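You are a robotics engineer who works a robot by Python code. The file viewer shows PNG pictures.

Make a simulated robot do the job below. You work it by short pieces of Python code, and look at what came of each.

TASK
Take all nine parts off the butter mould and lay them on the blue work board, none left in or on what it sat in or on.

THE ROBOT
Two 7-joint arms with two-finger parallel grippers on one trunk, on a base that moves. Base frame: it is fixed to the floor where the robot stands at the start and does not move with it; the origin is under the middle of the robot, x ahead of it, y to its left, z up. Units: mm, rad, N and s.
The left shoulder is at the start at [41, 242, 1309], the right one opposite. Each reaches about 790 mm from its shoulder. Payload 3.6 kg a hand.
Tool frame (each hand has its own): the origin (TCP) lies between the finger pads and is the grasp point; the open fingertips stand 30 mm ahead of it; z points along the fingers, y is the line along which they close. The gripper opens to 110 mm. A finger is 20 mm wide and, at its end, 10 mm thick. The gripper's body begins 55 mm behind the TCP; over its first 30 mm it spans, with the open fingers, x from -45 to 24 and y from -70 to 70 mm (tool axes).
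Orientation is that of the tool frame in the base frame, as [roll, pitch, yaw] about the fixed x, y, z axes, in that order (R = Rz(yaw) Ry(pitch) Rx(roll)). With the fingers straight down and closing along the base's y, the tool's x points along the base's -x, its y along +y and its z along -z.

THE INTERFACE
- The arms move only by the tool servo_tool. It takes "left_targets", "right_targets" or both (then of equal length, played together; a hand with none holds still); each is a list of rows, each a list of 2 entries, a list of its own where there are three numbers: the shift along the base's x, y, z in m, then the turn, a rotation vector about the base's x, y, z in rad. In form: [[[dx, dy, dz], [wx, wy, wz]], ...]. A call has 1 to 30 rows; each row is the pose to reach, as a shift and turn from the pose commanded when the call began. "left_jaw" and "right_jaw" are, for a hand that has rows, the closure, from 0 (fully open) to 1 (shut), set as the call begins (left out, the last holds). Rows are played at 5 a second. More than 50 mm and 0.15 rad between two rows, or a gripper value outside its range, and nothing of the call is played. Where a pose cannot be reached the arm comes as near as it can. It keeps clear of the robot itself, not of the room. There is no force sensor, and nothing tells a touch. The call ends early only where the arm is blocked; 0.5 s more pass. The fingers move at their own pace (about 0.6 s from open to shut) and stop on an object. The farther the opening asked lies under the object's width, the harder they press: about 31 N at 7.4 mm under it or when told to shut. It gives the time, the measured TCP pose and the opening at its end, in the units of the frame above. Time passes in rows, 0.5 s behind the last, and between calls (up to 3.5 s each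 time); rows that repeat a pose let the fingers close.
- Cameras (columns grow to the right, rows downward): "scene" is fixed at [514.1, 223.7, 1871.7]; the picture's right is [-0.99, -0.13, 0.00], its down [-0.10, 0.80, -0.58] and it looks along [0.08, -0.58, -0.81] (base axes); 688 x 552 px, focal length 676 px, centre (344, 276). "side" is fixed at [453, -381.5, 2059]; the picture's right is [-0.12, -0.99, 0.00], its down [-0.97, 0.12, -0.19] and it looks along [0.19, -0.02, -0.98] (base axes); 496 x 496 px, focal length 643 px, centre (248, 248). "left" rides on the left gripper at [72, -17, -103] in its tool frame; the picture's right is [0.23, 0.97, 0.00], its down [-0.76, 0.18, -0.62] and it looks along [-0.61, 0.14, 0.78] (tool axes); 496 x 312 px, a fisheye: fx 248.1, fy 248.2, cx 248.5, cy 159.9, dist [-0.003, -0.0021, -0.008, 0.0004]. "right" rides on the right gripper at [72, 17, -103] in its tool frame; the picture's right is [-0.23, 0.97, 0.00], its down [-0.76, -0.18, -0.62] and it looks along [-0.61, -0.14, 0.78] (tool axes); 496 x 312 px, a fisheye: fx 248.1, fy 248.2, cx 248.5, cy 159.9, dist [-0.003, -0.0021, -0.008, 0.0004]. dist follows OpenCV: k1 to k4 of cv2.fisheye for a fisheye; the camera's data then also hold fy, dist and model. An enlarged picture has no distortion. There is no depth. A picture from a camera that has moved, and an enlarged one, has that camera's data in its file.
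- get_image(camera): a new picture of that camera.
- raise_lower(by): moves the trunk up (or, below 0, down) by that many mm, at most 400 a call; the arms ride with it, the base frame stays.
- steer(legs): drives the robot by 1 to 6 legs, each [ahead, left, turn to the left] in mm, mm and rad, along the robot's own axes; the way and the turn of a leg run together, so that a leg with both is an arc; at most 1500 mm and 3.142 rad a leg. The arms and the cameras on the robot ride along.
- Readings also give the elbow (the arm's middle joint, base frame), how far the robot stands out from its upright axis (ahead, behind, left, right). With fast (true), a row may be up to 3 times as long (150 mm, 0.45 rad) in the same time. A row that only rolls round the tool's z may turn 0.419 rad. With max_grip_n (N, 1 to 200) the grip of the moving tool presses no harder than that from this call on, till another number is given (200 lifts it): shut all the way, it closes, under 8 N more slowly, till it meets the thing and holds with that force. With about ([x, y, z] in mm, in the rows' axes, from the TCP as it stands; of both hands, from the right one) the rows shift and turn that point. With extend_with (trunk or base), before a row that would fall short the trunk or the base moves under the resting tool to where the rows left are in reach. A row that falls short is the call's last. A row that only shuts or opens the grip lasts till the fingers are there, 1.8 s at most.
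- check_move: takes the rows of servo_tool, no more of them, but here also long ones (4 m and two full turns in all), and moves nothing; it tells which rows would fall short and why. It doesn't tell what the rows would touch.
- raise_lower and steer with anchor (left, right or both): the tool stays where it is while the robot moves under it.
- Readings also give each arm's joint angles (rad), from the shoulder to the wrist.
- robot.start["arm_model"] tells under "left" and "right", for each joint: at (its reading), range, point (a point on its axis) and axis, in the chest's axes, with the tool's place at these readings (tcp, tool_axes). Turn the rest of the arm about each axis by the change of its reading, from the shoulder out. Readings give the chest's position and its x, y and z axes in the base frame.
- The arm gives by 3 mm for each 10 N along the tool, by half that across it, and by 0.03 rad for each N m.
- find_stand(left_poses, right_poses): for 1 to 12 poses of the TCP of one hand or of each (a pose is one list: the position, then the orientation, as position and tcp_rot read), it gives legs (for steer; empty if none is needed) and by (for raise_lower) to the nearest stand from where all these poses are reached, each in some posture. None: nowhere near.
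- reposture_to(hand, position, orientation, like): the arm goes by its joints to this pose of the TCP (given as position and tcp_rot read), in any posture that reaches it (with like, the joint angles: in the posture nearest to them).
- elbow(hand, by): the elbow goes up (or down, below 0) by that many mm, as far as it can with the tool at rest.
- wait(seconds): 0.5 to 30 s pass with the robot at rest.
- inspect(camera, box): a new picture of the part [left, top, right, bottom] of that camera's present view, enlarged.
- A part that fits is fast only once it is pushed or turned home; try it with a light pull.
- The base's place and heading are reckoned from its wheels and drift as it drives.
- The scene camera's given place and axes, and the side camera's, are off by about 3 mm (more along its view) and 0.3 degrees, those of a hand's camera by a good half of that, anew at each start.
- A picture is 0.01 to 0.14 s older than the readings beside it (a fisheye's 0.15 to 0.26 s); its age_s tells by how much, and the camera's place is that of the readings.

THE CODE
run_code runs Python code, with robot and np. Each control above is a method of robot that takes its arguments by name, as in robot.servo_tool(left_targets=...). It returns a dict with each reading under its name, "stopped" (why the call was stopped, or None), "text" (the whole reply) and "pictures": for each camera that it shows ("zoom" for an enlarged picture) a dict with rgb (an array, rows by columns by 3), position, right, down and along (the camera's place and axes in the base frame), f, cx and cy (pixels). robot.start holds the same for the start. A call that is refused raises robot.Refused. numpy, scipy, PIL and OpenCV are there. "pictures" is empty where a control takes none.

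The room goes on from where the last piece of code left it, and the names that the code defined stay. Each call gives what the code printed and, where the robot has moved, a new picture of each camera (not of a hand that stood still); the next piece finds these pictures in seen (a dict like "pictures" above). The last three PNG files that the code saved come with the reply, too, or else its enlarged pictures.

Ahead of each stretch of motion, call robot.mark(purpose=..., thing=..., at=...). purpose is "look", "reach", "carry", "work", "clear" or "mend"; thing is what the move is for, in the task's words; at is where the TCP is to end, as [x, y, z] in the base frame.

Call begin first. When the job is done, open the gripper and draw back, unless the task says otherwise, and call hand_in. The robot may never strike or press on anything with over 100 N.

Request:
begin()

```text
The code runs in /workdir/runs/start0.
time_s: 0.0
left_position: [468.3, -19.1, 1365.6]
left_tcp_rot: [-3.14, 0.002, 3.142]
left_opening: 110.2
left_joint angles: [2.091, -0.023, -1.442, 0.981, 2.861, -2.461, 2.047]
left_elbow: [319.2, 203.4, 1450.1]
right_position: [256.2, -399.9, 1275.0]
right_tcp_rot: [-3.141, -0.001, -3.14]
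right_opening: 110.0
right_joint angles: [0.419, 2.498, -0.316, 2.258, 2.794, -1.435, 0.616]
right_elbow: [-18.4, -438.5, 1551.1]
trunk travel left (down, up): [-424.0, 339.0]
robot x, y, heading: [-2.3, 1.1, 0.001]
stands out: [525.0, 270.0, 296.0, 508.0]
chest position: [21.2, 0.6, 1309.9]
chest axes: [[0.9982, 0.0, -0.0599], [0.0, 1.0, 0.0002], [0.0599, -0.0002, 0.9982]]
at 0 s; pictures: scene, right, left, side
```

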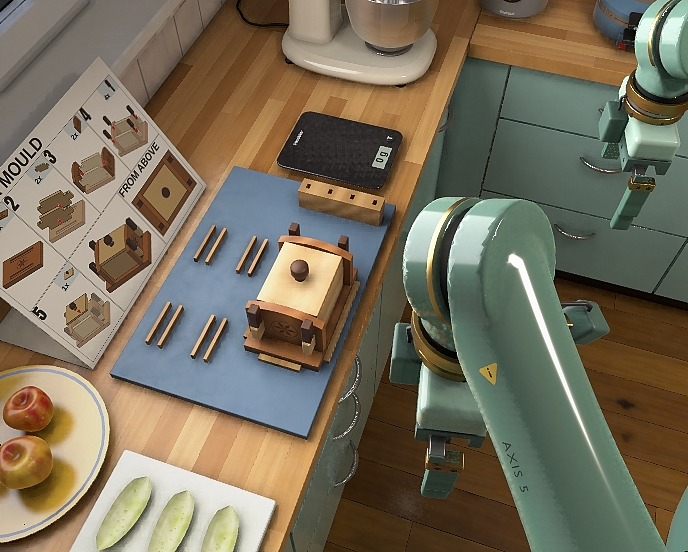

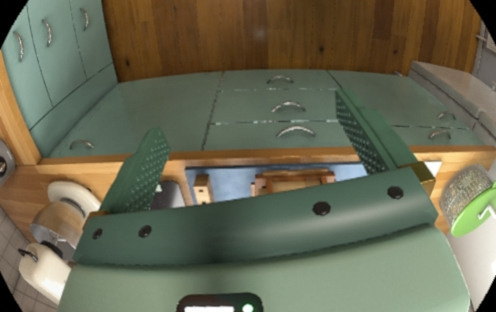

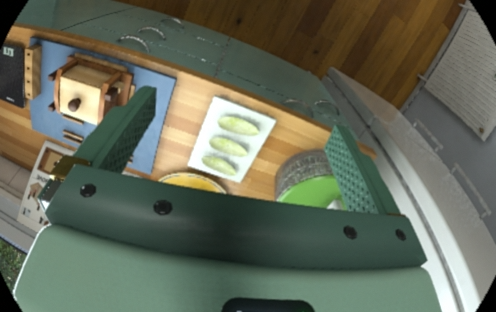

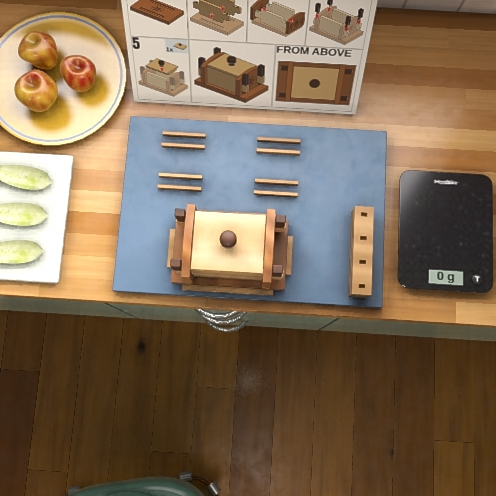

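```python
from PIL import Image
import json
print(robot.start.keys())
print(json.dumps(robot.start['arm_model'],default=lambda o:o.tolist()))
for k,v in robot.start['pictures'].items():
    print(k,{a:b for a,b in v.items() if a!='rgb'})
a=robot.inspect(camera='scene',box=[0,50,220,380])
b=robot.inspect(camera='scene',box=[225,205,385,385])
c=robot.inspect(camera='side',box=[155,180,305,310])
print(a['text'])
print({k:v for k,v in a['pictures']['zoom'].items() if k!='rgb'}, a['pictures']['zoom']['rgb'].shape)
```

```text
dict_keys(['stopped', 'text', 'time_s', 'left_position', 'left_tcp_rot', 'left_opening', 'left_joint angles', 'left_elbow', 'right_position', 'right_tcp_rot', 'right_opening', 'right_joint angles', 'right_elbow', 'trunk travel left (down, up)', 'robot x, y, heading', 'stands out', 'chest position', 'chest axes', 'pictures', 'arm_model'])
{"left": {"at": [2.09038, -0.02356, -1.44251, 0.98035, 2.8599, -2.46022, 2.04745], "range": [[-1.15192, 2.96706], [-0.40143, 2.56563], [-2.56563, 2.56563], [0.03491, 2.51327], [-2.86234, 2.86234], [-2.86234, 2.86234], [-3.00197, 3.00197]], "point": [[19.5, 173.9, 0.2], [19.5, 242.0, 0.2], [100.7, 239.8, 46.7], [287.8, 205.7, 158.1], [348.3, 144.1, 201.6], [429.2, -19.7, 272.0], [432.6, -19.8, 217.1]], "axis": [[0.0, -1.0, 0.0002], [-0.4968, 0.0002, 0.8678], [-0.8676, 0.0235, -0.4967], [0.4901, -0.1281, -0.8622], [-0.4134, 0.8367, -0.3593], [-0.7992, 0.3968, 0.4515], [-0.0613, 0.0012, 0.9981]], "slides": [false, false, false, false, false, false, false], "tcp": [440.9, -19.9, 82.3], "tool_axes": [[-0.9981, -0.0014, -0.0613], [-0.0013, 1.0, -0.0013], [0.0613, -0.0012, -0.9981]]}, "right": {"at": [0.41975, 2.49704, -0.31643, 2.25915, 2.79392, -1.43484, 0.61628], "range": [[-1.15192, 2.96706], [-0.40143, 2.56563], [-2.56563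, 2.56563], [0.03491, 2.51327], [-2.86234, 2.86234], [-2.86234, 2.86234], [-3.00197, 3.00197]], "point": [[19.5, -173.4, 0.3], [19.5, -241.5, 0.3], [-11.0, -297.7, 68.6], [-54.7, -436.1, 234.4], [41.8, -436.8, 227.5], [225.1, -399.7, 169.5], [228.4, -399.7, 114.6]], "axis": [[0.0, -1.0, 0.0002], [-0.9131, -0.0001, -0.4078], [-0.326, -0.6007, 0.73], [0.0512, 0.7598, 0.6481], [0.9361, 0.1896, -0.2962], [0.5292, -0.7072, -0.4689], [0.06, -0.0005, -0.9982]], "slides": [false, false, false, false, false, false, false], "tcp": [236.5, -399.8, -20.2], "tool_axes": [[-0.9982, 0.0007, -0.06], [0.0007, 1.0, -0.0005], [0.06, -0.0005, -0.9982]]}}
scene {'position': array([ 514.1,  223.7, 1871.7]), 'right': array([-0.9916, -0.129 ,  0.    ]), 'down': array([-0.1046,  0.8044, -0.5847]), 'along': array([ 0.0754, -0.5799, -0.8112]), 'f': 676.1, 'cx': 344.0, 'cy': 276.0, 'age_s': 0.117}
right {'position': array([ 185., -382., 1380.]), 'right': array([ 2.272e-01,  9.738e-01, -7.000e-04]), 'down': array([ 0.7612, -0.1772,  0.6239]), 'along': array([ 0.6075, -0.1423, -0.7815]), 'f': 248.1, 'cx': 248.5, 'cy': 159.9, 'fy': 248.2, 'dist': array([-0.003 , -0.0021, -0.008 ,  0.0004]), 'model': 'fisheye', 'age_s': 0.156}
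left {'position': array([ 395.6,  -37.9, 1468.7]), 'right': array([-0.2288,  0.9735, -0.0017]), 'down': array([0.7604, 0.1798, 0.6241]), 'along': array([ 0.6079,  0.1415, -0.7814]), 'f': 248.1, 'cx': 248.5, 'cy': 159.9, 'fy': 248.2, 'dist': array([-0.003 , -0.0021, -0.008 ,  0.0004]), 'model': 'fisheye', 'age_s': 0.182}
side {'position': array([ 453. , -381.5, 2059. ]), 'right': array([-0.1232, -0.9924,  0.    ]), 'down': array([-0.9743,  0.1209, -0.1901]), 'along': array([ 0.1886, -0.0234, -0.9818]), 'f': 642.9, 'cx': 248.0, 'cy': 248.0, 'age_s': 0.115}
1.67 times; it has an f, cx and cy of its own
{'position': array([ 514.1,  223.7, 1871.7]), 'right': array([-0.9916, -0.129 ,  0.    ]), 'down': array([-0.1046,  0.8044, -0.5847]), 'along': array([ 0.0754, -0.5799, -0.8112]), 'f': 1130.9, 'cx': 575.4, 'cy': 378.0, 'age_s': 0.117} (552, 688, 3)
at 0 s; pictures: 002_zoom.png, 003_zoom.png, 004_zoom.png
```

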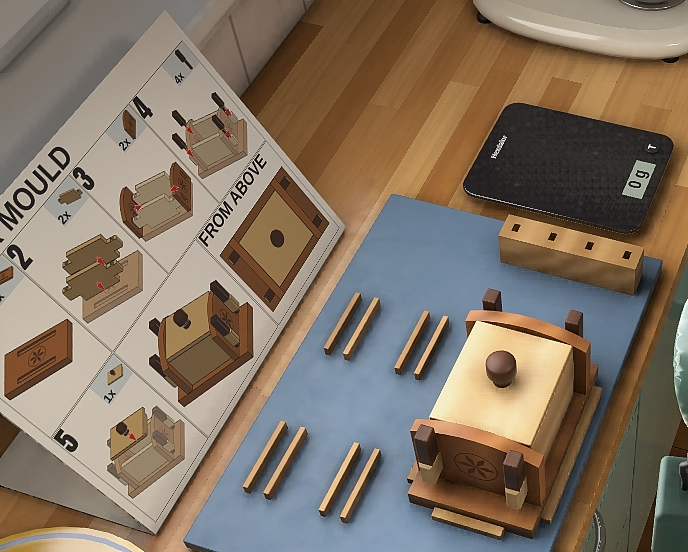

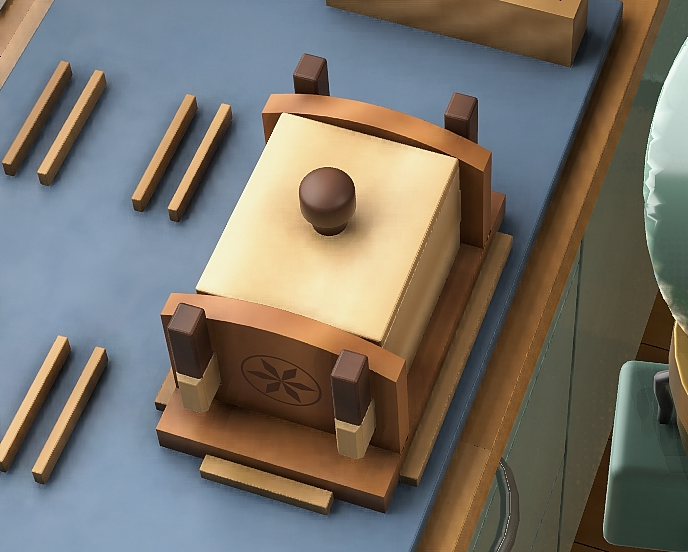

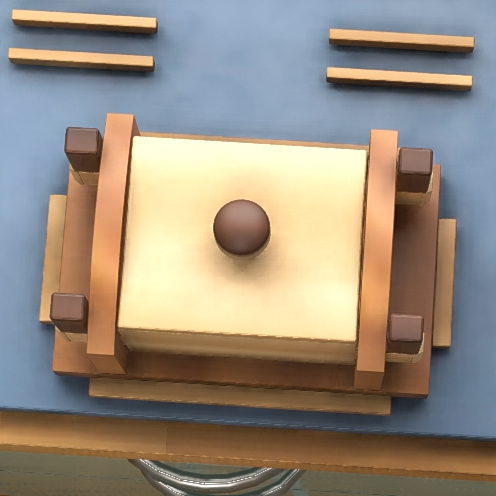

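```python
import cv2
def zoom(cam,box,name=None):
    r=robot.inspect(camera=cam,box=box)
    z=r['pictures']['zoom']
    if name: Image.fromarray(z['rgb']).save(name)
    return z
z1=zoom('scene',[20,165,130,265],'a.png')
z2=zoom('scene',[60,90,170,200],'b.png')
z3=zoom('side',[125,0,255,110],'c.png')
```

```text
at 0 s; pictures: a.png, b.png, c.png
```

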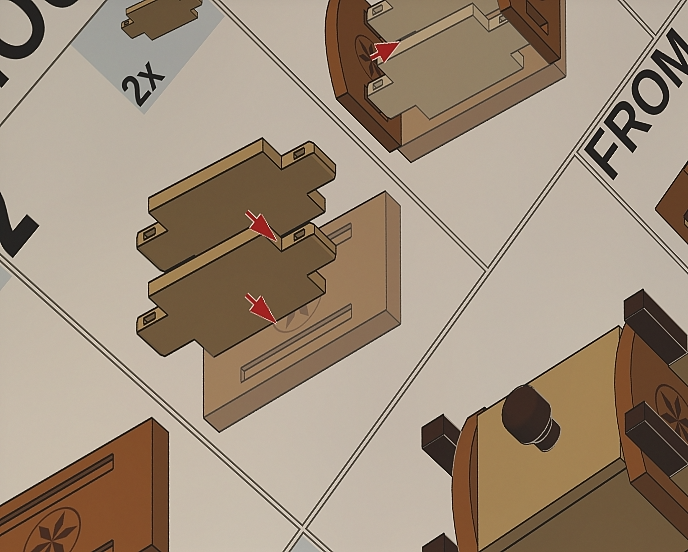

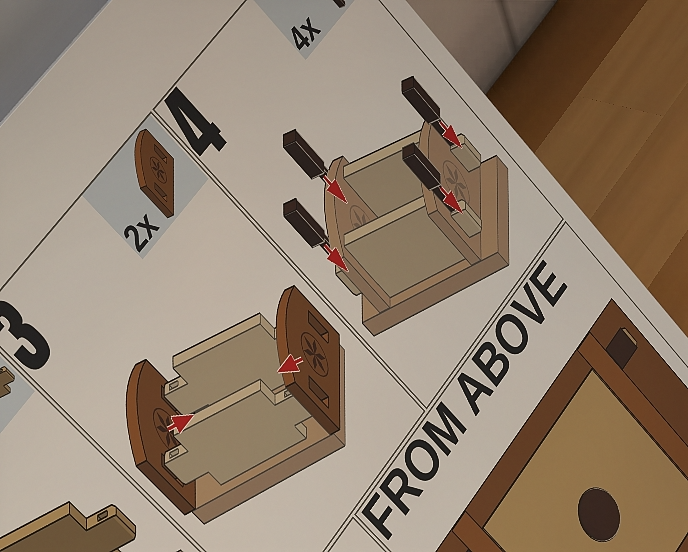

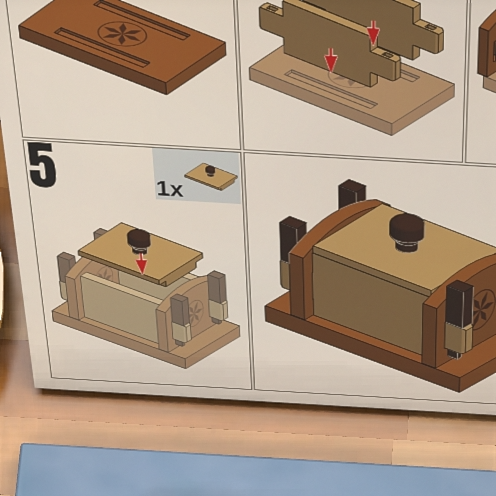

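```python
z1=zoom('side',[125,35,210,110],'a.png')
z2=zoom('side',[190,35,275,110],'b.png')
z3=zoom('side',[265,0,380,110],'c.png')
```

```text
at 0 s; pictures: a.png, b.png, c.png
```

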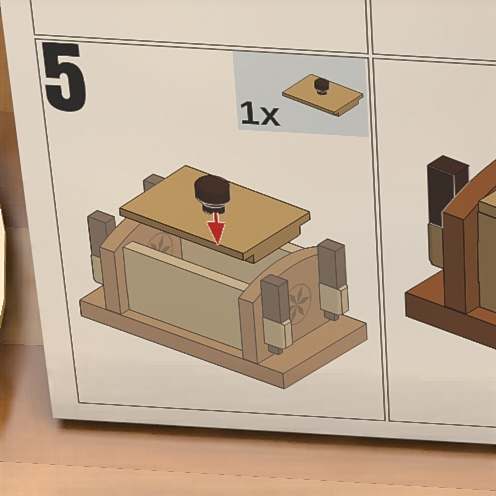

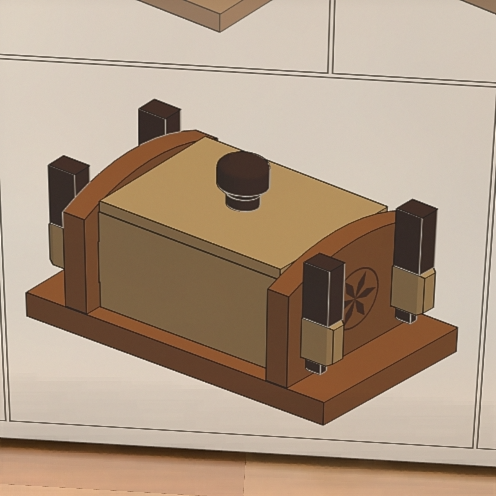

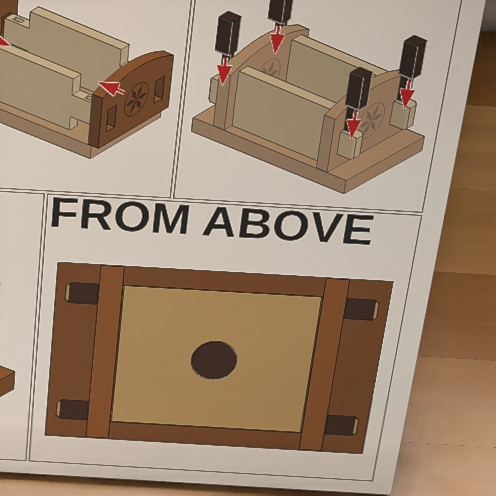

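```python
zs1=zoom('scene',[230,285,345,377],'a.png')
zs2=zoom('scene',[255,205,370,297],'b.png')
zt=zoom('side',[105,60,395,350],'c.png')
```

```text
at 0 s; pictures: a.png, b.png, c.png
```

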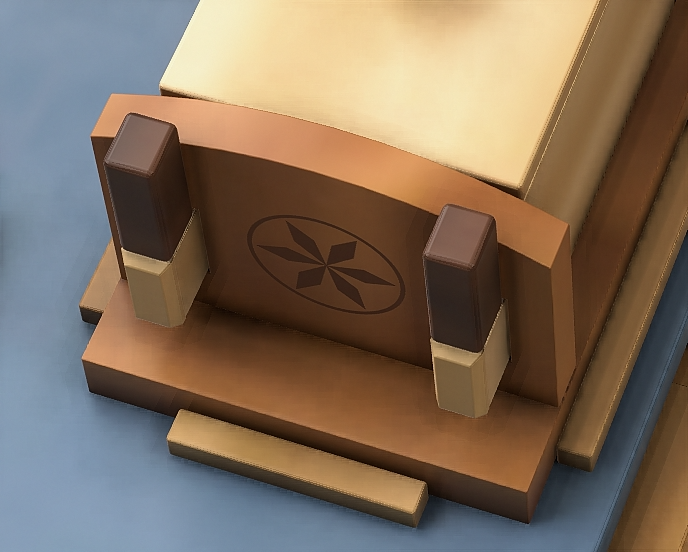

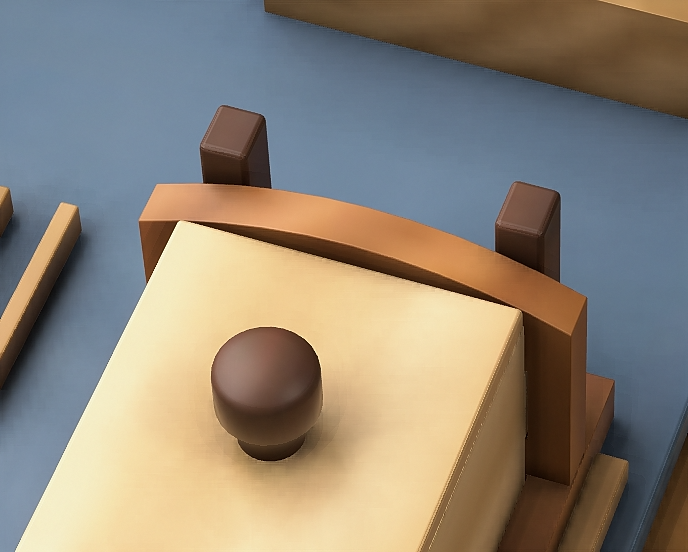

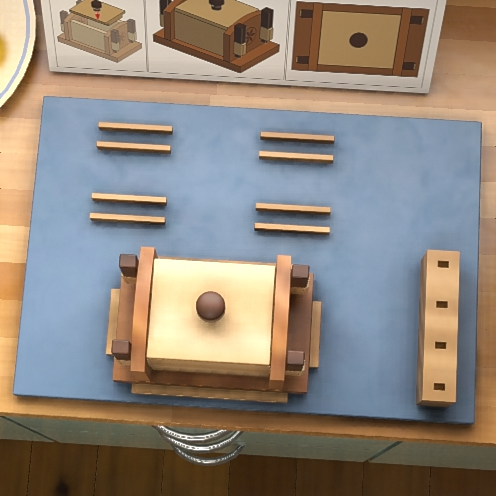

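```python
def ray(c,u,v):
    x=(u-c['cx'])/c['f']; y=(v-c['cy'])/c.get('fy',c['f'])
    if c.get('model')=='fisheye':
        p=cv2.fisheye.undistortPoints(np.array([[[x,y]]],float),np.eye(3),np.array(c['dist'],float))[0,0]
        x,y=p
    d=np.array(c['right'])*x+np.array(c['down'])*y+np.array(c['along'])
    return np.array(c['position'],float), d/np.linalg.norm(d)
def tri(*obs):
    A=np.zeros((3,3));b=np.zeros(3);R=[]
    for c,u,v in obs:
        o,d=ray(c,u,v);M=np.eye(3)-np.outer(d,d);A+=M;b+=M@o;R.append((o,M))
    p=np.linalg.solve(A,b)
    return p,max(np.linalg.norm(M@(p-o)) for o,M in R)
def onz(c,u,v,z):
    o,d=ray(c,u,v);return o+d*(z-o[2])/d[2]
def proj(c,P):
    q=np.array(P,float)-np.array(c['position'])
    x,y,z=q@np.array(c['right']),q@np.array(c['down']),q@np.array(c['along'])
    if c.get('model')=='fisheye':
        r=np.hypot(x,y);th=np.arctan2(r,z);k=c['dist']
        td=th*(1+k[0]*th**2+k[1]*th**4+k[2]*th**6+k[3]*th**8)
        return np.array([c['cx']+c['f']*td*x/max(r,1e-9),c['cy']+c['fy']*td*y/max(r,1e-9)])
    return np.array([c['cx']+c['f']*x/z,c['cy']+c['f']*y/z])
np.set_printoptions(precision=1,suppress=True,linewidth=150)
S=robot.start['pictures']['scene'];T=robot.start['pictures']['side']
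zb=b['pictures']['zoom'] if isinstance(b,dict) else None
zc=c['pictures']['zoom']
print('board')
for n,s,t in [('far-left',(110,374),(44,97)),('far-right',(234,166),(481,122)),('near-right',(396,205),(473,420)),('near-left',(308,436),(13,394))]:
    print(n,*tri((S,*s),(zt,*t)))
print('mould')
for n,s,t in [('knob top',(327,190),(241,225)),
 ('wedge far-left',(187,319),(82,141)),('wedge near-left',(350,365),(68,306)),('wedge far-right',(310,67),(416,162)),('wedge near-right',(461,106),(406,327)),
 ('lid far-left',(196,291),(133,137)),('lid near-left',(382,341),(118,327)),('lid far-right',(283,113),(367,151)),('lid near-right',(458,158),(357,341)),
 ('end L far outer',(161,309),(107,113)),('end L near outer',(397,376),(87,353)),('end L near inner',(406,360),(114,355)),
 ('end R far outer',(271,94),(398,131)),('end R near outer',(492,153),(383,372)),('end R near inner',(485,168),(356,371)),
 ('base near-left',(385,497),(52,370)),('base near-right',(504,194),(428,393))]:
    print(n,*tri((zb,*s),(zc,*t)))
```

```text
board
far-left [ 945.2 -221.2  920.5] 2.5554598722910145
far-right [ 854.7 -691.2  923.4] 4.283686835736108
near-right [ 532.9 -629.2  924.4] 6.0977405510459075
near-left [ 621.3 -159.8  921.2] 3.654183127507354
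mould
knob top [ 664.  -375.4 1046. ] 3.7335384233337705
wedge far-left [ 720.4 -301.8 1029.5] 3.0383353072798807
wedge near-left [ 638.1 -286.2 1029.4] 3.2104821831594244
wedge far-right [ 688.8 -465.3 1030.3] 3.3262933338530667
wedge near-right [ 606.7 -449.4 1030.3] 3.760714989685942
lid far-left [ 722.5 -326.5 1016.8] 3.1288140676034453
lid near-left [ 626.6 -308.6 1018. ] 3.286205877563718
lid far-right [ 700.2 -442.6 1017.8] 3.494677824080076
lid near-right [ 604.9 -425.2 1017.2] 3.5618744509763145
end L far outer [ 737.4 -314.7 1015.2] 2.7103856732356015
end L near outer [ 616.4 -291.8 1014.7] 2.9273349078702906
end L near inner [ 614.3 -304.6 1009.5] 3.2158801056817214
end R far outer [ 710.3 -460.  1010.9] 3.4462642538457136
end R near outer [ 588.7 -436.4 1010. ] 3.8341192767150165
end R near inner [ 590.5 -423.  1014.1] 3.5938234366328685
base near-left [ 621.2 -265.9  939. ] 3.4431064415516377
base near-right [ 584.1 -462.2  939.7] 3.672045060464278
at 0 s; pictures: none, as the robot has not moved
```

```python
zr1=zoom('side',[145,120,225,200],'a.png')
zr2=zoom('side',[238,125,318,205],'b.png')
zr3=zoom('scene',[135,215,285,370],'c.png')
```

```text
at 0 s; pictures: a.png, b.png, c.png
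```

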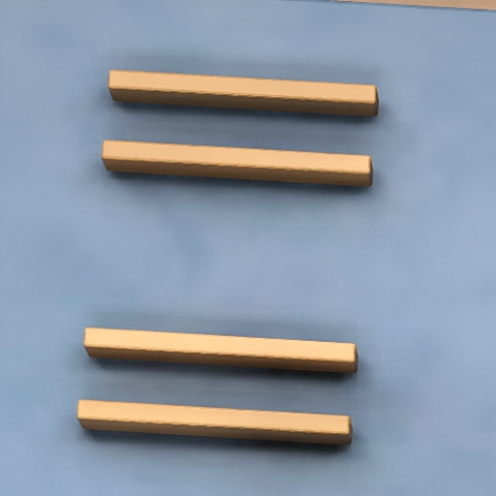

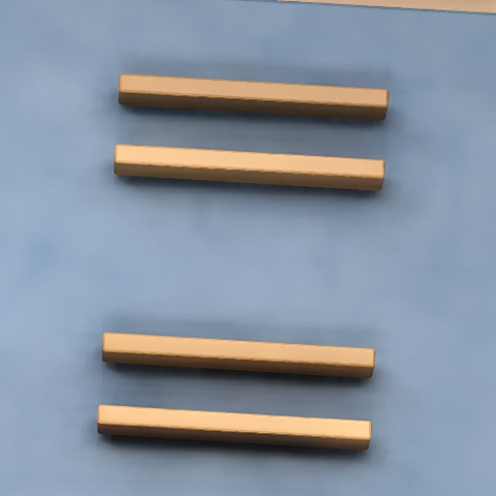

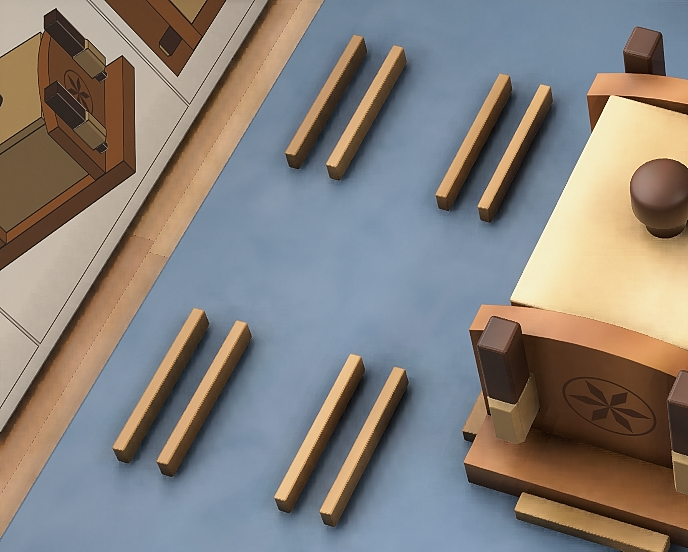

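```python
zl0=zoom('left',[35,45,145,135],'a.png')
zr0=zoom('right',[240,155,350,205],'b.png')
zm0=zoom('side',[160,195,243,278],'c.png')
print({k:v for k,v in zl0.items() if k!='rgb'})
```

```text
{'position': array([ 395.6,  -37.9, 1468.7]), 'right': array([-0.2,  1. , -0. ]), 'down': array([0.8, 0.2, 0.6]), 'along': array([ 0.6,  0.1, -0.8]), 'f': 554.9, 'cx': 742.9, 'cy': 477.4, 'age_s': 0.182}
at 0 s; pictures: a.png, b.png, c.png
```

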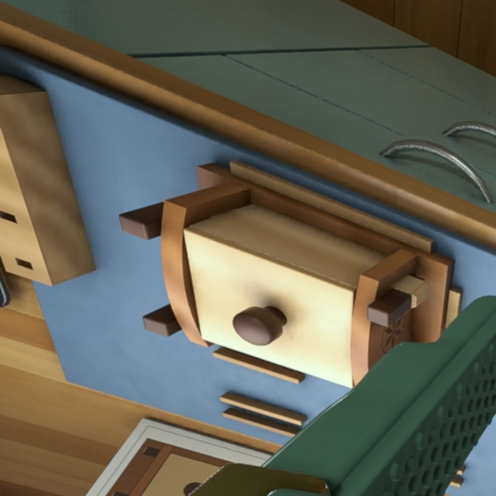

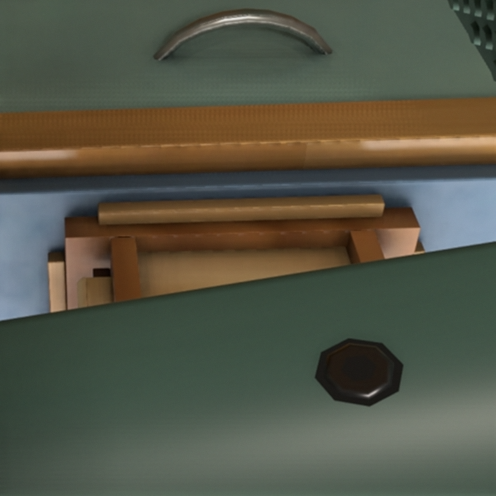

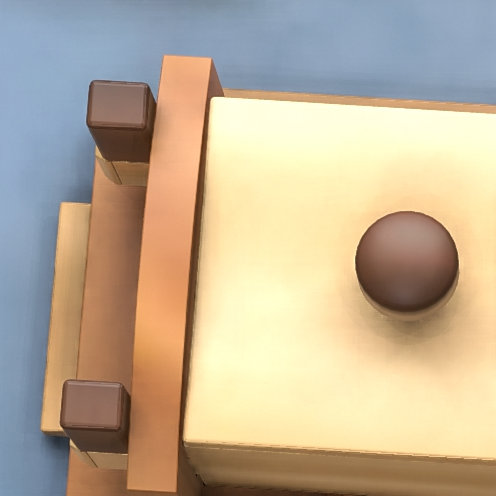

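```python
from scipy.optimize import least_squares
from scipy.spatial.transform import Rotation as Rot
def adj(c,dp):
    c2=dict(c);R=Rot.from_rotvec(dp[3:]).as_matrix()
    c2['position']=np.array(c['position'])+dp[:3]
    for k in('right','down','along'):c2[k]=R@np.array(c[k])
    return c2
obs={
'bFL':[('S',S,110,374),('T',zt,44,97)],'bFR':[('S',S,234,166),('T',zt,481,122),('L',zl0,67,381)],
'bNL':[('S',S,307,435),('T',zt,13,394)],
'wFL':[('S',zs1,142,141),('T',zm0,119,103)],'wNL':[('S',zs1,459,235),('T',zm0,93,404),('L',zl0,379,314)],
'wFR':[('S',zs2,233,130),('T',zc,416,162),('L',zl0,150,323)],'wNR':[('S',zs2,528,207),('T',zc,406,327),('L',zl0,128,225)],
'lidFL':[('S',zs1,161,90),('T',zm0,211,98)],'lidNL':[('S',zs1,521,189),('T',zm0,185,441),('L',zl0,356,291)],
'lidFR':[('S',zs2,179,221),('T',zc,367,151),('L',zl0,203,339)],'lidNR':[('S',zs2,520,310),('T',zc,357,341),('L',zl0,184,230)],
'eLFo':[('S',zs1,91,136),('T',zm0,164,56)],'eLFi':[('S',zs1,112,94),('T',zm0,211,58)],
'eLNo':[('S',zs1,551,268),('T',zm0,127,489)],'eLNi':[('S',zs1,570,224),('T',zm0,177,491),('L',zl0,361,273)],
'eRFo':[('S',zs2,157,184),('T',zc,398,131)],'eRFi':[('S',zs2,139,220),('T',zc,371,130)],
'eRNo':[('S',zs2,587,297),('T',zc,383,372),('L',zl0,164,201)],'eRNi':[('S',zs2,571,335),('T',zc,356,371),('L',zl0,185,208)],
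'eRNi_b':[('S',zs2,570,485),('L',zl0,250,190),('R',zr0,135,237)],
'eLNo_b':[('S',zs1,558,406),('R',zr0,376,230)],
'baseNL':[('S',zs1,528,492),('T',zc,52,370),('R',zr0,419,227)],'baseNR':[('S',zs2,614,379),('T',zc,428,393),('R',zr0,65,238)],
'baseFL':[('S',zs1,81,358)],
'baseNLb':[('S',zs1,528,523),('R',zr0,412,208)],
'r1a':[('S',zr3,113,447),('T',zr1,110,71)],'r1b':[('S',zr3,206,311),('T',zr1,375,102)],
'r2a':[('S',zr3,157,460),('T',zr1,104,141)],'r2b':[('S',zr3,249,323),('T',zr1,369,172)],
'r3a':[('S',zr3,275,497),('T',zr1,86,328)],'r3b':[('S',zr3,363,357),('T',zr1,354,361)],
'r4a':[('S',zr3,320,511),('T',zr1,80,400)],'r4b':[('S',zr3,407,370),('T',zr1,349,433)],
'r5a':[('S',zr3,286,153),('T',zr2,121,74)],'r5b':[('S',zr3,365,38),('T',zr2,387,106)],
'r6a':[('S',zr3,327,164),('T',zr2,116,145)],'r6b':[('S',zr3,406,48),('T',zr2,383,177)],
'r7a':[('S',zr3,436,195),('T',zr2,104,333)],'r7b':[('S',zr3,511,76),('T',zr2,373,366)],
'r8a':[('S',zr3,478,206),('T',zr2,99,405)],'r8b':[('S',zr3,551,87),('T',zr2,370,438)],
}
obs={k:v for k,v in obs.items() if len(v)>1}
names=list(obs);cams='STLR'
P0=np.array([tri(*[(c,u,v) for _,c,u,v in obs[n]])[0] for n in names])
def res(x):
    d={k:x[6*i:6*i+6] for i,k in enumerate(cams)};P=x[24:].reshape(-1,3);r=[]
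    for n,p in zip(names,P):
        for k,c,u,v in obs[n]:
            r+=list((proj(adj(c,d[k]),p)-[u,v])/(1.5 if c is not S else 1))
    for k in cams:
        s=1 if k in'ST' else .55
        r+=list(d[k][:3]/(3*s))+list(d[k][3:]/(0.005*s))
    z=lambda n:P[names.index(n),2]
    for grp in [['bFL','bFR','bNL'],[n for n in names if n[0]=='r'],['wFL','wNL','wFR','wNR'],['lidFL','lidNL','lidFR','lidNR']]:
        zz=np.array([z(n) for n in grp]);r+=list((zz-zz.mean())/0.5)
    return np.array(r)
sol=least_squares(res,np.r_[np.zeros(24),P0.ravel()],loss='soft_l1',x_scale='jac')
dcam={k:sol.x[6*i:6*i+6] for i,k in enumerate(cams)}
for k in cams:print(k,dcam[k][:3],dcam[k][3:]*1000)
PW=dict(zip(names,sol.x[24:].reshape(-1,3)))
O=np.mean([PW[n] for n in['wFL','wNL','wFR','wNR']],0)
db=(PW['wFL']+PW['wNL']-PW['wFR']-PW['wNR']);yaw=np.arctan2(-db[0],db[1]);print(O,yaw,np.sqrt(np.mean(sol.fun**2)))
def toM(p):return Rot.from_euler('z',-yaw).apply(np.array(p)-[O[0],O[1],0])
for n in names:print(n,toM(PW[n]))
```

```text
S [-0.6 -0.9 -0.8] [-2.  -1.9  2.5]
T [-1.   0.   1.9] [ 3.7  3.2 -3.7]
L [ 0.4  0.2 -0.8] [2.  0.6 0.1]
R [0.1 0.  0.5] [ 0.  -0.6  0.3]
[ 661.6 -373.1 1036.9] -0.19234996437912275 0.45545084211770115
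bFL [244.6 204.6 929.9]
bFR [ 246.4 -271.6  929.9]
bNL [-81.4 202.6 930. ]
wFL [  41.8   82.8 1037. ]
wNL [ -41.8   83.1 1036.6]
wFR [  41.7  -83.  1036.9]
wNR [ -41.7  -82.9 1036.9]
lidFL [  48.1   59.3 1023.7]
lidNL [ -48.3   58.6 1023.8]
lidFR [  48.9  -58.4 1023.9]
lidNR [ -47.4  -59.  1023.8]
eLFo [  61.4   74.1 1017.1]
eLFi [  61.4   60.9 1017.4]
eLNo [ -61.6   74.  1017.4]
eLNi [ -61.5   60.3 1016.9]
eRFo [  61.7  -73.3 1017.4]
eRFi [  61.4  -59.6 1018. ]
eRNo [ -61.5  -72.8 1018.5]
eRNi [ -61.6  -59.5 1018.3]
eRNi_b [-61.6 -59.2 949.6]
eLNo_b [-61.8  74.7 949.8]
baseNL [-62.3  99.7 947.6]
baseNR [-61.8 -98.7 948.8]
baseNLb [-62.  100.2 931.4]
r1a [215.1 139.6 941.7]
r1b [210.2  60.5 941.7]
r2a [193.3 139.4 941.7]
r2b [188.4  60.5 941.7]
r3a [135.7 139.5 941.7]
r3b [130.5  60.5 941.7]
r4a [113.8 139.3 941.6]
r4b [108.7  60.3 941.6]
r5a [215.5 -34.7 941.7]
r5b [ 210.5 -113.6  941.7]
r6a [193.5 -34.7 941.7]
r6b [ 188.4 -113.6  941.7]
r7a [135.9 -34.7 941.7]
r7b [ 130.8 -113.6  941.8]
r8a [114.1 -34.7 941.7]
r8b [ 109.1 -113.8  941.7]
at 0 s; pictures: none, as the robot has not moved
```

```python
Rm=Rot.from_euler('z',yaw).as_matrix(); Om=np.array([O[0],O[1],0.])
def W(p):return Rm@np.array(p,float)+Om
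def frame(zdir,xdir):
    z=np.array(zdir,float);z/=np.linalg.norm(z);x=np.array(xdir,float);x-=z*(x@z);x/=np.linalg.norm(x)
    return np.c_[x,np.cross(z,x),z]
def rpy(R):return list(map(float,Rot.from_matrix(R).as_euler('xyz')))
def pose(p,R):return list(map(float,W(p)))+rpy(Rm@R)
D=[0,0,-1]
Lp=[pose([202,100,1020],frame(D,[0,1,0])),pose([0,67,1030],frame(D,[-1,0,0])),pose([42,105,1032],frame([0,-1,-1],[0,1,-1])),pose([-70,160,960],frame([1,0,-1],[1,0,1]))]
Rp=[pose([202,-74,1020],frame(D,[0,-1,0])),pose([170,-205,980],frame(D,[-1,0,0])),pose([0,0,1060],frame(D,[-1,0,0])),pose([42,-105,1032],frame([0,1,-1],[0,-1,-1])),pose([-70,-160,960],frame([1,0,-1],[1,0,1]))]
r=robot.find_stand(left_poses=Lp,right_poses=Rp);print(r['text'])
r=robot.find_stand(right_poses=Rp);print(r['text'])
za=zoom('scene',[380,300,520,510],'a.png')
zb2=zoom('scene',[570,60,688,240],'b.png')
zc2=zoom('side',[40,270,330,496],'c.png')
```

```text
legs: None
by: None
legs: [[300.0, -150.0, 0.0], [0.0, 0.0, 0.262]]
by: 0.0
at 0 s; pictures: scene, side, a.png, b.png, c.png
```

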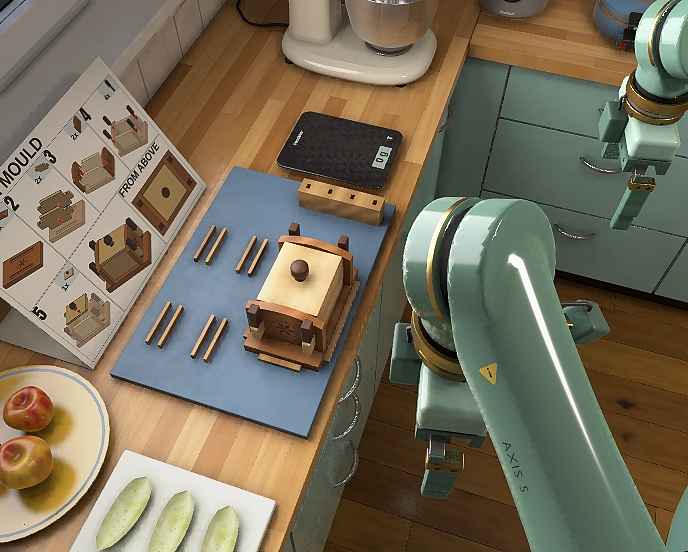

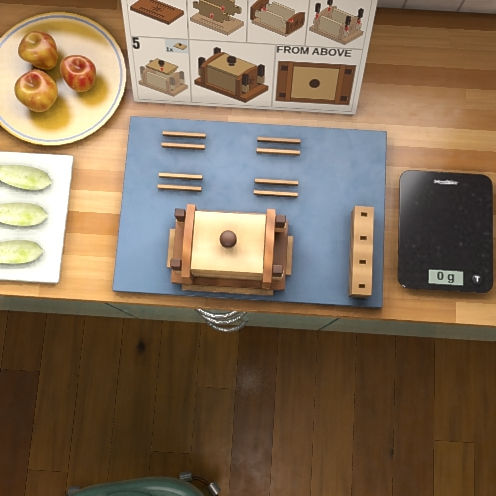

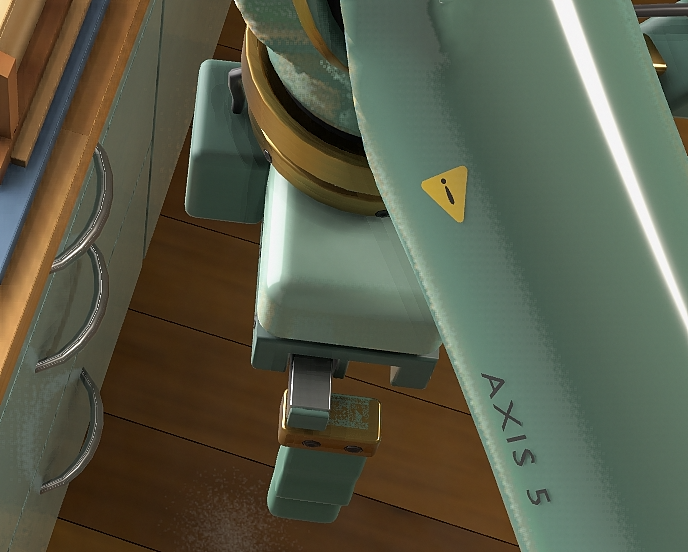

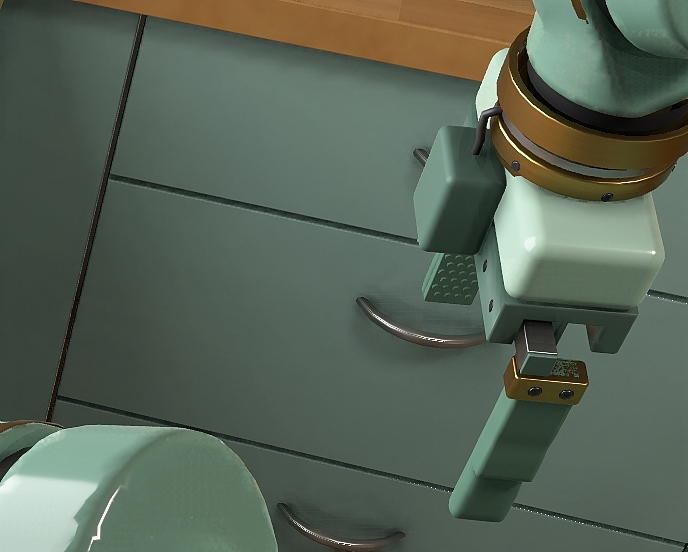

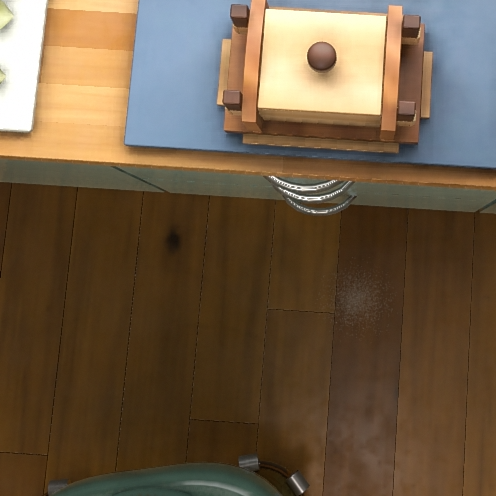

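```python
Sa=adj(S,dcam['S']);Ta=adj(T,dcam['T'])
print('counter corner',toM(onz(Sa,468,57,918)),'edge',toM(onz(Sa,285,530,918)),toM(onz(Sa,650,82,918)))
for z in(100,200,300,400):print('base front',z,onz(adj(zc2,dcam['T']),200,463,z),onz(adj(zc2,dcam['T']),90,477,z))
print('handle',toM(tri((adj(za,dcam['S']),111,195),(adj(zc2,dcam['T']),310,192))[0]))
print('rack',[toM(onz(adj(zt,dcam['T']),u,v,965)) for u,v in[(427,251),(459,252),(456,403),(422,402)]])
print('rack tri',toM(tri((Sa,301,193),(adj(zt,dcam['T']),427,251))[0]),toM(tri((Sa,382,213),(adj(zt,dcam['T']),422,402))[0]))
AM=robot.start['arm_model']
def fk(h,q,jac=False):
    m=AM[h];R=np.eye(3);t=np.zeros(3);ax=[];pt=[]
    for i in range(7):
        a=np.array(m['axis'][i]);a=a/np.linalg.norm(a);p=np.array(m['point'][i])
        ax.append(R@a);pt.append(R@p+t)
        K=np.array([[0,-a[2],a[1]],[a[2],0,-a[0]],[-a[1],a[0],0]]);th=q[i]-m['at'][i]
        Ri=np.eye(3)+np.sin(th)*K+(1-np.cos(th))*K@K
        t=t+R@(p-Ri@p);R=R@Ri
    P=R@np.array(m['tcp'])+t;Rt=R@np.array(m['tool_axes']).T
    if not jac:return P,Rt,pt
    J=np.array([np.r_[np.cross(a,P-p),a*200] for a,p in zip(ax,pt)]).T
    return P,Rt,pt,J
def rv(R):
    return Rot.from_matrix(R).as_rotvec()
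def ik(h,P,R,q0,it=40,k=0.0):
    rg=np.array(AM[h]['range']);q=np.array(q0,float);mid=rg.mean(1);half=(rg[:,1]-rg[:,0])/2
    for i in range(it):
        p,r,pt,J=fk(h,q,True);e=np.r_[P-p,200*rv(R@r.T)]
        if np.linalg.norm(e)<0.3 and i>2:break
        w=1/(1+ (np.abs(q-mid)/half)**8*20)
        Jw=J*w;dq=Jw.T@np.linalg.solve(Jw@J.T+25*np.eye(6),e)
        if k and i<3:
            g=-((q-mid)/half)**7*k;N=np.eye(7)-np.linalg.pinv(J)@J;dq+=N@g
        dq*=min(1,0.3/np.abs(dq).max());q=np.clip(q+dq,rg[:,0],rg[:,1])
    return q,np.linalg.norm(e)
Cax=np.array(robot.start['chest axes']).T;Cp=np.array(robot.start['chest position'])
for h in('left','right'):
    P,R,pt=fk(h,robot.start[h+'_joint angles']);print(h,Cax@P+Cp,robot.start[h+'_position'],Cax@pt[3]+Cp,[np.linalg.norm(pt[5]-pt[1]),np.linalg.norm(pt[3]-pt[1]),np.linalg.norm(pt[5]-pt[3]),np.linalg.norm(P-pt[5])])
    q=np.array(robot.start[h+'_joint angles']);
    for e in(0.035,.3,.5,.8,1.2):
        q[3]=e;pt=fk(h,q)[2];print(e,np.linalg.norm(pt[5]-pt[1]),end='; ')
    print()
```

```text
counter corner [-109.5 -768.9  918. ] edge [-98.1 335.3 918. ] [-507.3 -808.3  918. ]
base front 100 [184.  -73.5 100. ] [185.  114.1 100. ]
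base front 200 [197.6 -89.2 200. ] [198.6  88.8 200. ]
base front 300 [ 211.3 -104.9  300. ] [212.3  63.5 300. ]
base front 400 [ 225.  -120.7  400. ] [225.9  38.3 400. ]
handle [-108.1   14.7  798.3]
rack [array([  88.8, -213.2,  965. ]), array([  89.9, -245.9,  965. ]), array([ -65.9, -247.4,  965. ]), array([ -67.1, -213.5,  965. ])]
rack tri [  85.2 -212.8  969.4] [ -68.8 -212.9  969.7]
left [ 466.   -19.2 1366. ] [468.3, -19.1, 1365.6] [ 317.9  206.4 1450.7] [np.float64(556.8956748190997), np.float64(313.4246166690092), np.float64(289.43450779150146), np.float64(190.06056929888462)]
0.035 600.9506850344059; 0.3 602.0188395252707; 0.5 595.8420178418662; 0.8 575.4683672804555; 1.2 528.3603470336218; 
right [ 256.3 -399.5 1275.8] [256.2, -399.9, 1275.0] [ -19.2 -435.3 1547.3] [np.float64(310.0176972705212), np.float64(313.3330656802459), np.float64(289.52549094464655), np.float64(190.04225845837922)]
0.035 600.9560356457284; 0.3 602.0142592730324; 0.5 595.8298173592578; 0.8 575.4447057562484; 1.2 528.3216824946205;
at 0 s; pictures: none, as the robot has not moved
```

```python
np.set_printoptions(precision=2,suppress=True,linewidth=170)
def interp(P0,R0,P1,R1,dl=45,da=0.14):
    w=rv(R1@R0.T);n=int(max(1,np.ceil(max(np.linalg.norm(P1-P0)/dl,np.linalg.norm(w)/da))))
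    return [(P0+(P1-P0)*k/n,Rot.from_rotvec(w*k/n).as_matrix()@R0) for k in range(1,n+1)]
def simpath(h,stand,wps,q0=None,verbose=False):
    a,b,hd,dz=stand;Rz=Rot.from_euler('z',hd).as_matrix();Rc=Rz@Cax;pc=Rz@np.array([23.5,0,1310+dz])+[a,b,0]
    q=np.array(robot.start[h+'_joint angles'] if q0 is None else q0);P,R,_=fk(h,q);rg=np.array(AM[h]['range']);out=[]
    for n,p,r in wps:
        P1=Rc.T@(np.array(p,float)-pc);R1=Rc.T@r;worst=0;mm=9;mx=0
        for Pk,Rk in interp(P,R,P1,R1):
            qn,e=ik(h,Pk,Rk,q,k=0.1);mx=max(mx,np.abs(qn-q).max());q=qn;worst=max(worst,e);mm=min(mm,np.minimum(q-rg[:,0],rg[:,1]-q).min())
        P,R=P1,R1;pt=fk(h,q)[2];out.append((n,worst,mm,mx,np.linalg.norm(pt[5]-pt[1])))
        if verbose:print('%-8s err %5.1f marg %.2f step %.2f reach %3.0f'%out[-1],q,'elbow',(Rc@pt[3]+pc).round())
    return out
def seq(s,camlow,camrail):
    g=frame([0,-s,-1],np.array([0,s,-1])*(1 if camlow else -1));l=frame([1,0,-1],np.array([1,0,1])*(1 if camlow else -1))
    v=frame(D,[-1,0,0]);rl=frame(D,[0,s*camrail,0]);w=[]
    if s<0:w+=[('lid',[0,0,1060],v),('lidput',[170,-205,985],v)]
    w+=[('wF',[42,s*105,1032],g),('up',[42,s*105,1090],g),('lay',[-70,s*170,965],l),('wN',[-42,s*105,1032],g),('lay',[-70,s*135,965],l),('end',[0,s*67,1030],v),('up',[0,s*100,1100],v),('rail',[202,100 if s>0 else -74,1020],rl),('side',[42*s,0,1020],rl),('rail2',[122,100 if s>0 else -74,1010],rl)]
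    return w
st=(-385,-10,0,0)
for h,s in(('left',1),('right',-1)):
    for camlow in(1,0):
        for camrail in(1,-1):
            print(h,'camlow',camlow,'camrail',camrail);simpath(h,st,seq(s,camlow,camrail),verbose=True)
```

```text
-133.  463. 1279.]
lay      err   0.0 marg 0.05 step 0.16 reach 258 [ 1.    0.85 -1.96  2.45  0.5  -1.95  2.46] elbow [-166.  449. 1167.]
wN       err   0.0 marg 0.04 step 0.12 reach 332 [ 0.69  0.96 -0.98  2.17  1.8  -1.16  2.8 ] elbow [-212.  474. 1158.]
lay      err   0.0 marg 0.08 step 0.13 reach 269 [ 0.83  0.74 -1.77  2.41  0.56 -2.08  2.41] elbow [-172.  421. 1126.]
end      err   0.0 marg 0.11 step 0.27 reach 390 [ 1.28  0.47 -1.46  1.93  1.92 -2.    2.09] elbow [ -68.  348. 1211.]
up       err   0.0 marg 0.48 step 0.11 reach 367 [ 1.49  0.59 -1.47  2.03  2.14 -2.01  2.1 ] elbow [ -68.  381. 1273.]
rail     err   0.0 marg 0.55 step 0.24 reach 568 [ 1.29  0.15 -1.18  0.87  1.74 -1.95 -0.29] elbow [ -44.  253. 1216.]
side     err   0.0 marg 0.61 step 0.22 reach 459 [ 1.25  0.23 -1.41  1.6   1.88 -2.02  0.44] elbow [ -52.  274. 1198.]
rail2    err   0.0 marg 0.69 step 0.14 reach 494 [ 1.23  0.38 -1.3   1.41  1.83 -1.97  0.05] elbow [ -63.  323. 1198.]
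left camlow 0 camrail -1
wF       err   0.0 marg 0.05 step 0.14 reach 410 [ 1.34  0.89 -1.66  1.84  2.15 -0.85  2.44] elbow [-133.  456. 1244.]
up       err   0.0 marg 0.47 step 0.08 reach 393 [ 1.5   0.92 -1.68  1.92  2.23 -0.91  2.54] elbow [-133.  463. 1279.]
lay      err   0.0 marg 0.05 step 0.16 reach 258 [ 1.    0.85 -1.96  2.45  0.5  -1.95  2.46] elbow [-166.  449. 1167.]
wN       err   0.0 marg 0.04 step 0.12 reach 332 [ 0.69  0.96 -0.98  2.17  1.8  -1.16  2.8 ] elbow [-212.  474. 1158.]
lay      err   0.0 marg 0.08 step 0.13 reach 269 [ 0.83  0.74 -1.77  2.41  0.56 -2.08  2.41] elbow [-172.  421. 1126.]
end      err   0.0 marg 0.11 step 0.27 reach 390 [ 1.28  0.47 -1.46  1.93  1.92 -2.    2.09] elbow [ -68.  348. 1211.]
up       err   0.0 marg 0.48 step 0.11 reach 367 [ 1.49  0.59 -1.47  2.03  2.14 -2.01  2.1 ] elbow [ -68.  381. 1273.]
rail     err   0.0 marg 0.27 step 0.16 reach 569 [ 1.55  0.17 -1.82  0.87  2.15 -1.58  2.73] elbow [ -31.  257. 1278.]
side     err   0.3 marg 0.00 step 0.22 reach 459 [ 2.05 -0.1  -2.47  1.6   2.41 -0.84  3.  ] elbow [ -51.  182. 1415.]
rail2    err   0.0 marg 0.04 step 0.12 reach 495 [ 1.85  0.24 -2.31  1.41  2.26 -1.12  2.85] elbow [ -37.  284. 1357.]
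right camlow 1 camrail 1
lid      err 180.6 marg 0.00 step 0.26 reach 396 [-1.15  2.57  1.16  1.91  2.04 -1.34  2.02] elbow [ -79. -399. 1395.]
lidput   err 161.8 marg 0.00 step 0.16 reach 513 [-1.15  2.57  0.76  1.3   2.31 -1.06  0.99] elbow [ -79. -405. 1385.]
wF       err 126.3 marg 0.00 step 0.37 reach 407 [-1.15  2.5   0.73  1.85  2.86 -0.4  -1.4 ] elbow [ -90. -423. 1381.]
up       err  15.1 marg 0.00 step 0.18 reach 393 [-1.14  2.44  0.79  1.92  2.76 -0.5  -1.14] elbow [-100. -437. 1381.]
lay      err 218.4 marg 0.00 step 0.34 reach 242 [-1.15  2.57  0.5   2.51  0.88 -2.18  0.24] elbow [ -81. -410. 1380.]
wN       err 181.9 marg 0.00 step 0.65 reach 332 [-1.15  2.45  0.6   2.17  2.6  -0.12 -1.29] elbow [ -99. -439. 1375.]
lay      err 439.3 marg 0.00 step 1.00 reach 242 [-1.15  2.57  0.13  2.51  2.19  2.26 -3.  ] elbow [ -85. -418. 1375.]
end      err 500.3 marg 0.00 step 0.62 reach 242 [-1.15  2.57  2.1   2.51  2.86  2.86 -2.44] elbow [ -89. -400. 1420.]
up       err 456.0 marg 0.00 step 0.13 reach 242 [-1.15  2.57  2.14  2.51  2.86  2.86 -2.69] elbow [ -90. -401. 1421.]
rail     err 896.0 marg 0.00 step 3.05 reach 581 [ 1.71 -0.06 -2.35  0.74  2.64 -1.35 -0.58] elbow [ -31. -211. 1313.]
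side     err   0.3 marg 0.26 step 0.32 reach 404 [ 1.92  0.02 -2.18  1.87  2.   -1.07  0.43] elbow [ -38. -233. 1382.]
rail2    err   0.0 marg 0.40 step 0.14 reach 509 [ 1.68  0.22 -2.02  1.33  2.12 -1.37 -0.12] elbow [ -31. -293. 1311.]
right camlow 1 camrail -1
lid      err 180.6 marg 0.00 step 0.26 reach 396 [-1.15  2.57  1.16  1.91  2.04 -1.34  2.02] elbow [ -79. -399. 1395.]
lidput   err 161.8 marg 0.00 step 0.16 reach 513 [-1.15  2.57  0.76  1.3   2.31 -1.06  0.99] elbow [ -79. -405. 1385.]
wF       err 126.3 marg 0.00 step 0.37 reach 407 [-1.15  2.5   0.73  1.85  2.86 -0.4  -1.4 ] elbow [ -90. -423. 1381.]
up       err  15.1 marg 0.00 step 0.18 reach 393 [-1.14  2.44  0.79  1.92  2.76 -0.5  -1.14] elbow [-100. -437. 1381.]
lay      err 218.4 marg 0.00 step 0.34 reach 242 [-1.15  2.57  0.5   2.51  0.88 -2.18  0.24] elbow [ -81. -410. 1380.]
wN       err 181.9 marg 0.00 step 0.65 reach 332 [-1.15  2.45  0.6   2.17  2.6  -0.12 -1.29] elbow [ -99. -439. 1375.]
lay      err 439.3 marg 0.00 step 1.00 reach 242 [-1.15  2.57  0.13  2.51  2.19  2.26 -3.  ] elbow [ -85. -418. 1375.]
end      err 500.3 marg 0.00 step 0.62 reach 242 [-1.15  2.57  2.1   2.51  2.86  2.86 -2.44] elbow [ -89. -400. 1420.]
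up       err 456.0 marg 0.00 step 0.13 reach 242 [-1.15  2.57  2.14  2.51  2.86  2.86 -2.69] elbow [ -90. -401. 1421.]
rail     err 586.3 marg 0.00 step 0.21 reach 306 [-1.15  2.57  1.96  2.27  2.86  2.34 -0.81] elbow [ -87. -399. 1417.]
side     err 565.5 marg 0.00 step 0.16 reach 242 [-1.15  2.57  2.01  2.51  2.86  2.86 -0.65] elbow [ -88. -399. 1418.]
rail2    err 546.0 marg 0.00 step 0.26 reach 257 [-1.15  2.57  1.84  2.46  2.86  2.26 -0.6 ] elbow [ -86. -398. 1414.]
right camlow 0 camrail 1
lid      err 180.6 marg 0.00 step 0.26 reach 396 [-1.15  2.57  1.16  1.91  2.04 -1.34  2.02] elbow [ -79. -399. 1395.]
lidput   err 161.8 marg 0.00 step 0.16 reach 513 [-1.15  2.57  0.76  1.3   2.31 -1.06  0.99] elbow [ -79. -405. 1385.]
wF       err 141.6 marg 0.00 step 0.11 reach 407 [-1.15  2.5   0.73  1.85  2.86 -0.4   1.74] elbow [ -90. -423. 1381.]
up       err  15.2 marg 0.00 step 0.17 reach 393 [-1.14  2.44  0.79  1.92  2.76 -0.5   1.99] elbow [-100. -437. 1382.]
lay      err 247.5 marg 0.00 step 0.34 reach 242 [-1.15  2.57  0.7   2.51  1.09 -2.33  3.  ] elbow [ -80. -406. 1384.]
wN       err 205.5 marg 0.00 step 0.64 reach 332 [-1.15  2.44  0.6   2.17  2.58 -0.12  1.87] elbow [-100. -439. 1375.]
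lay      err 261.0 marg 0.00 step 0.45 reach 242 [-1.15  2.57  0.6   2.51  2.48  2.34 -1.34] elbow [ -80. -408. 1382.]
end      err 482.5 marg 0.00 step 0.70 reach 242 [-1.15  2.57  2.1   2.51  2.86  2.86 -2.44] elbow [ -89. -400. 1420.]
up       err 456.0 marg 0.00 step 0.13 reach 242 [-1.15  2.57  2.14  2.51  2.86  2.86 -2.69] elbow [ -90. -401. 1421.]
rail     err 896.0 marg 0.00 step 3.05 reach 581 [ 1.71 -0.06 -2.35  0.74  2.64 -1.35 -0.58] elbow [ -31. -211. 1313.]
side     err   0.3 marg 0.26 step 0.32 reach 404 [ 1.92  0.02 -2.18  1.87  2.   -1.07  0.43] elbow [ -38. -233. 1382.]
rail2    err   0.0 marg 0.40 step 0.14 reach 509 [ 1.68  0.22 -2.02  1.33  2.12 -1.37 -0.12] elbow [ -31. -293. 1311.]
right camlow 0 camrail -1
lid      err 180.6 marg 0.00 step 0.26 reach 396 [-1.15  2.57  1.16  1.91  2.04 -1.34  2.02] elbow [ -79. -399. 1395.]
lidput   err 161.8 marg 0.00 step 0.16 reach 513 [-1.15  2.57  0.76  1.3   2.31 -1.06  0.99] elbow [ -79. -405. 1385.]
wF       err 141.6 marg 0.00 step 0.11 reach 407 [-1.15  2.5   0.73  1.85  2.86 -0.4   1.74] elbow [ -90. -423. 1381.]
up       err  15.2 marg 0.00 step 0.17 reach 393 [-1.14  2.44  0.79  1.92  2.76 -0.5   1.99] elbow [-100. -437. 1382.]
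lay      err 247.5 marg 0.00 step 0.34 reach 242 [-1.15  2.57  0.7   2.51  1.09 -2.33  3.  ] elbow [ -80. -406. 1384.]
wN       err 205.5 marg 0.00 step 0.64 reach 332 [-1.15  2.44  0.6   2.17  2.58 -0.12  1.87] elbow [-100. -439. 1375.]
lay      err 261.0 marg 0.00 step 0.45 reach 242 [-1.15  2.57  0.6   2.51  2.48  2.34 -1.34] elbow [ -80. -408. 1382.]
end      err 482.5 marg 0.00 step 0.70 reach 242 [-1.15  2.57  2.1   2.51  2.86  2.86 -2.44] elbow [ -89. -400. 1420.]
up       err 456.0 marg 0.00 step 0.13 reach 242 [-1.15  2.57  2.14  2.51  2.86  2.86 -2.69] elbow [ -90. -401. 1421.]
rail     err 586.3 marg 0.00 step 0.21 reach 306 [-1.15  2.57  1.96  2.27  2.86  2.34 -0.81] elbow [ -87. -399. 1417.]
side     err 565.5 marg 0.00 step 0.16 reach 242 [-1.15  2.57  2.01  2.51  2.86  2.86 -0.65] elbow [ -88. -399. 1418.]
rail2    err 546.0 marg 0.00 step 0.26 reach 257 [-1.15  2.57  1.84  2.46  2.86  2.26 -0.6 ] elbow [ -86. -398. 1414.]
at 0 s; pictures: none, as the robot has not moved
```

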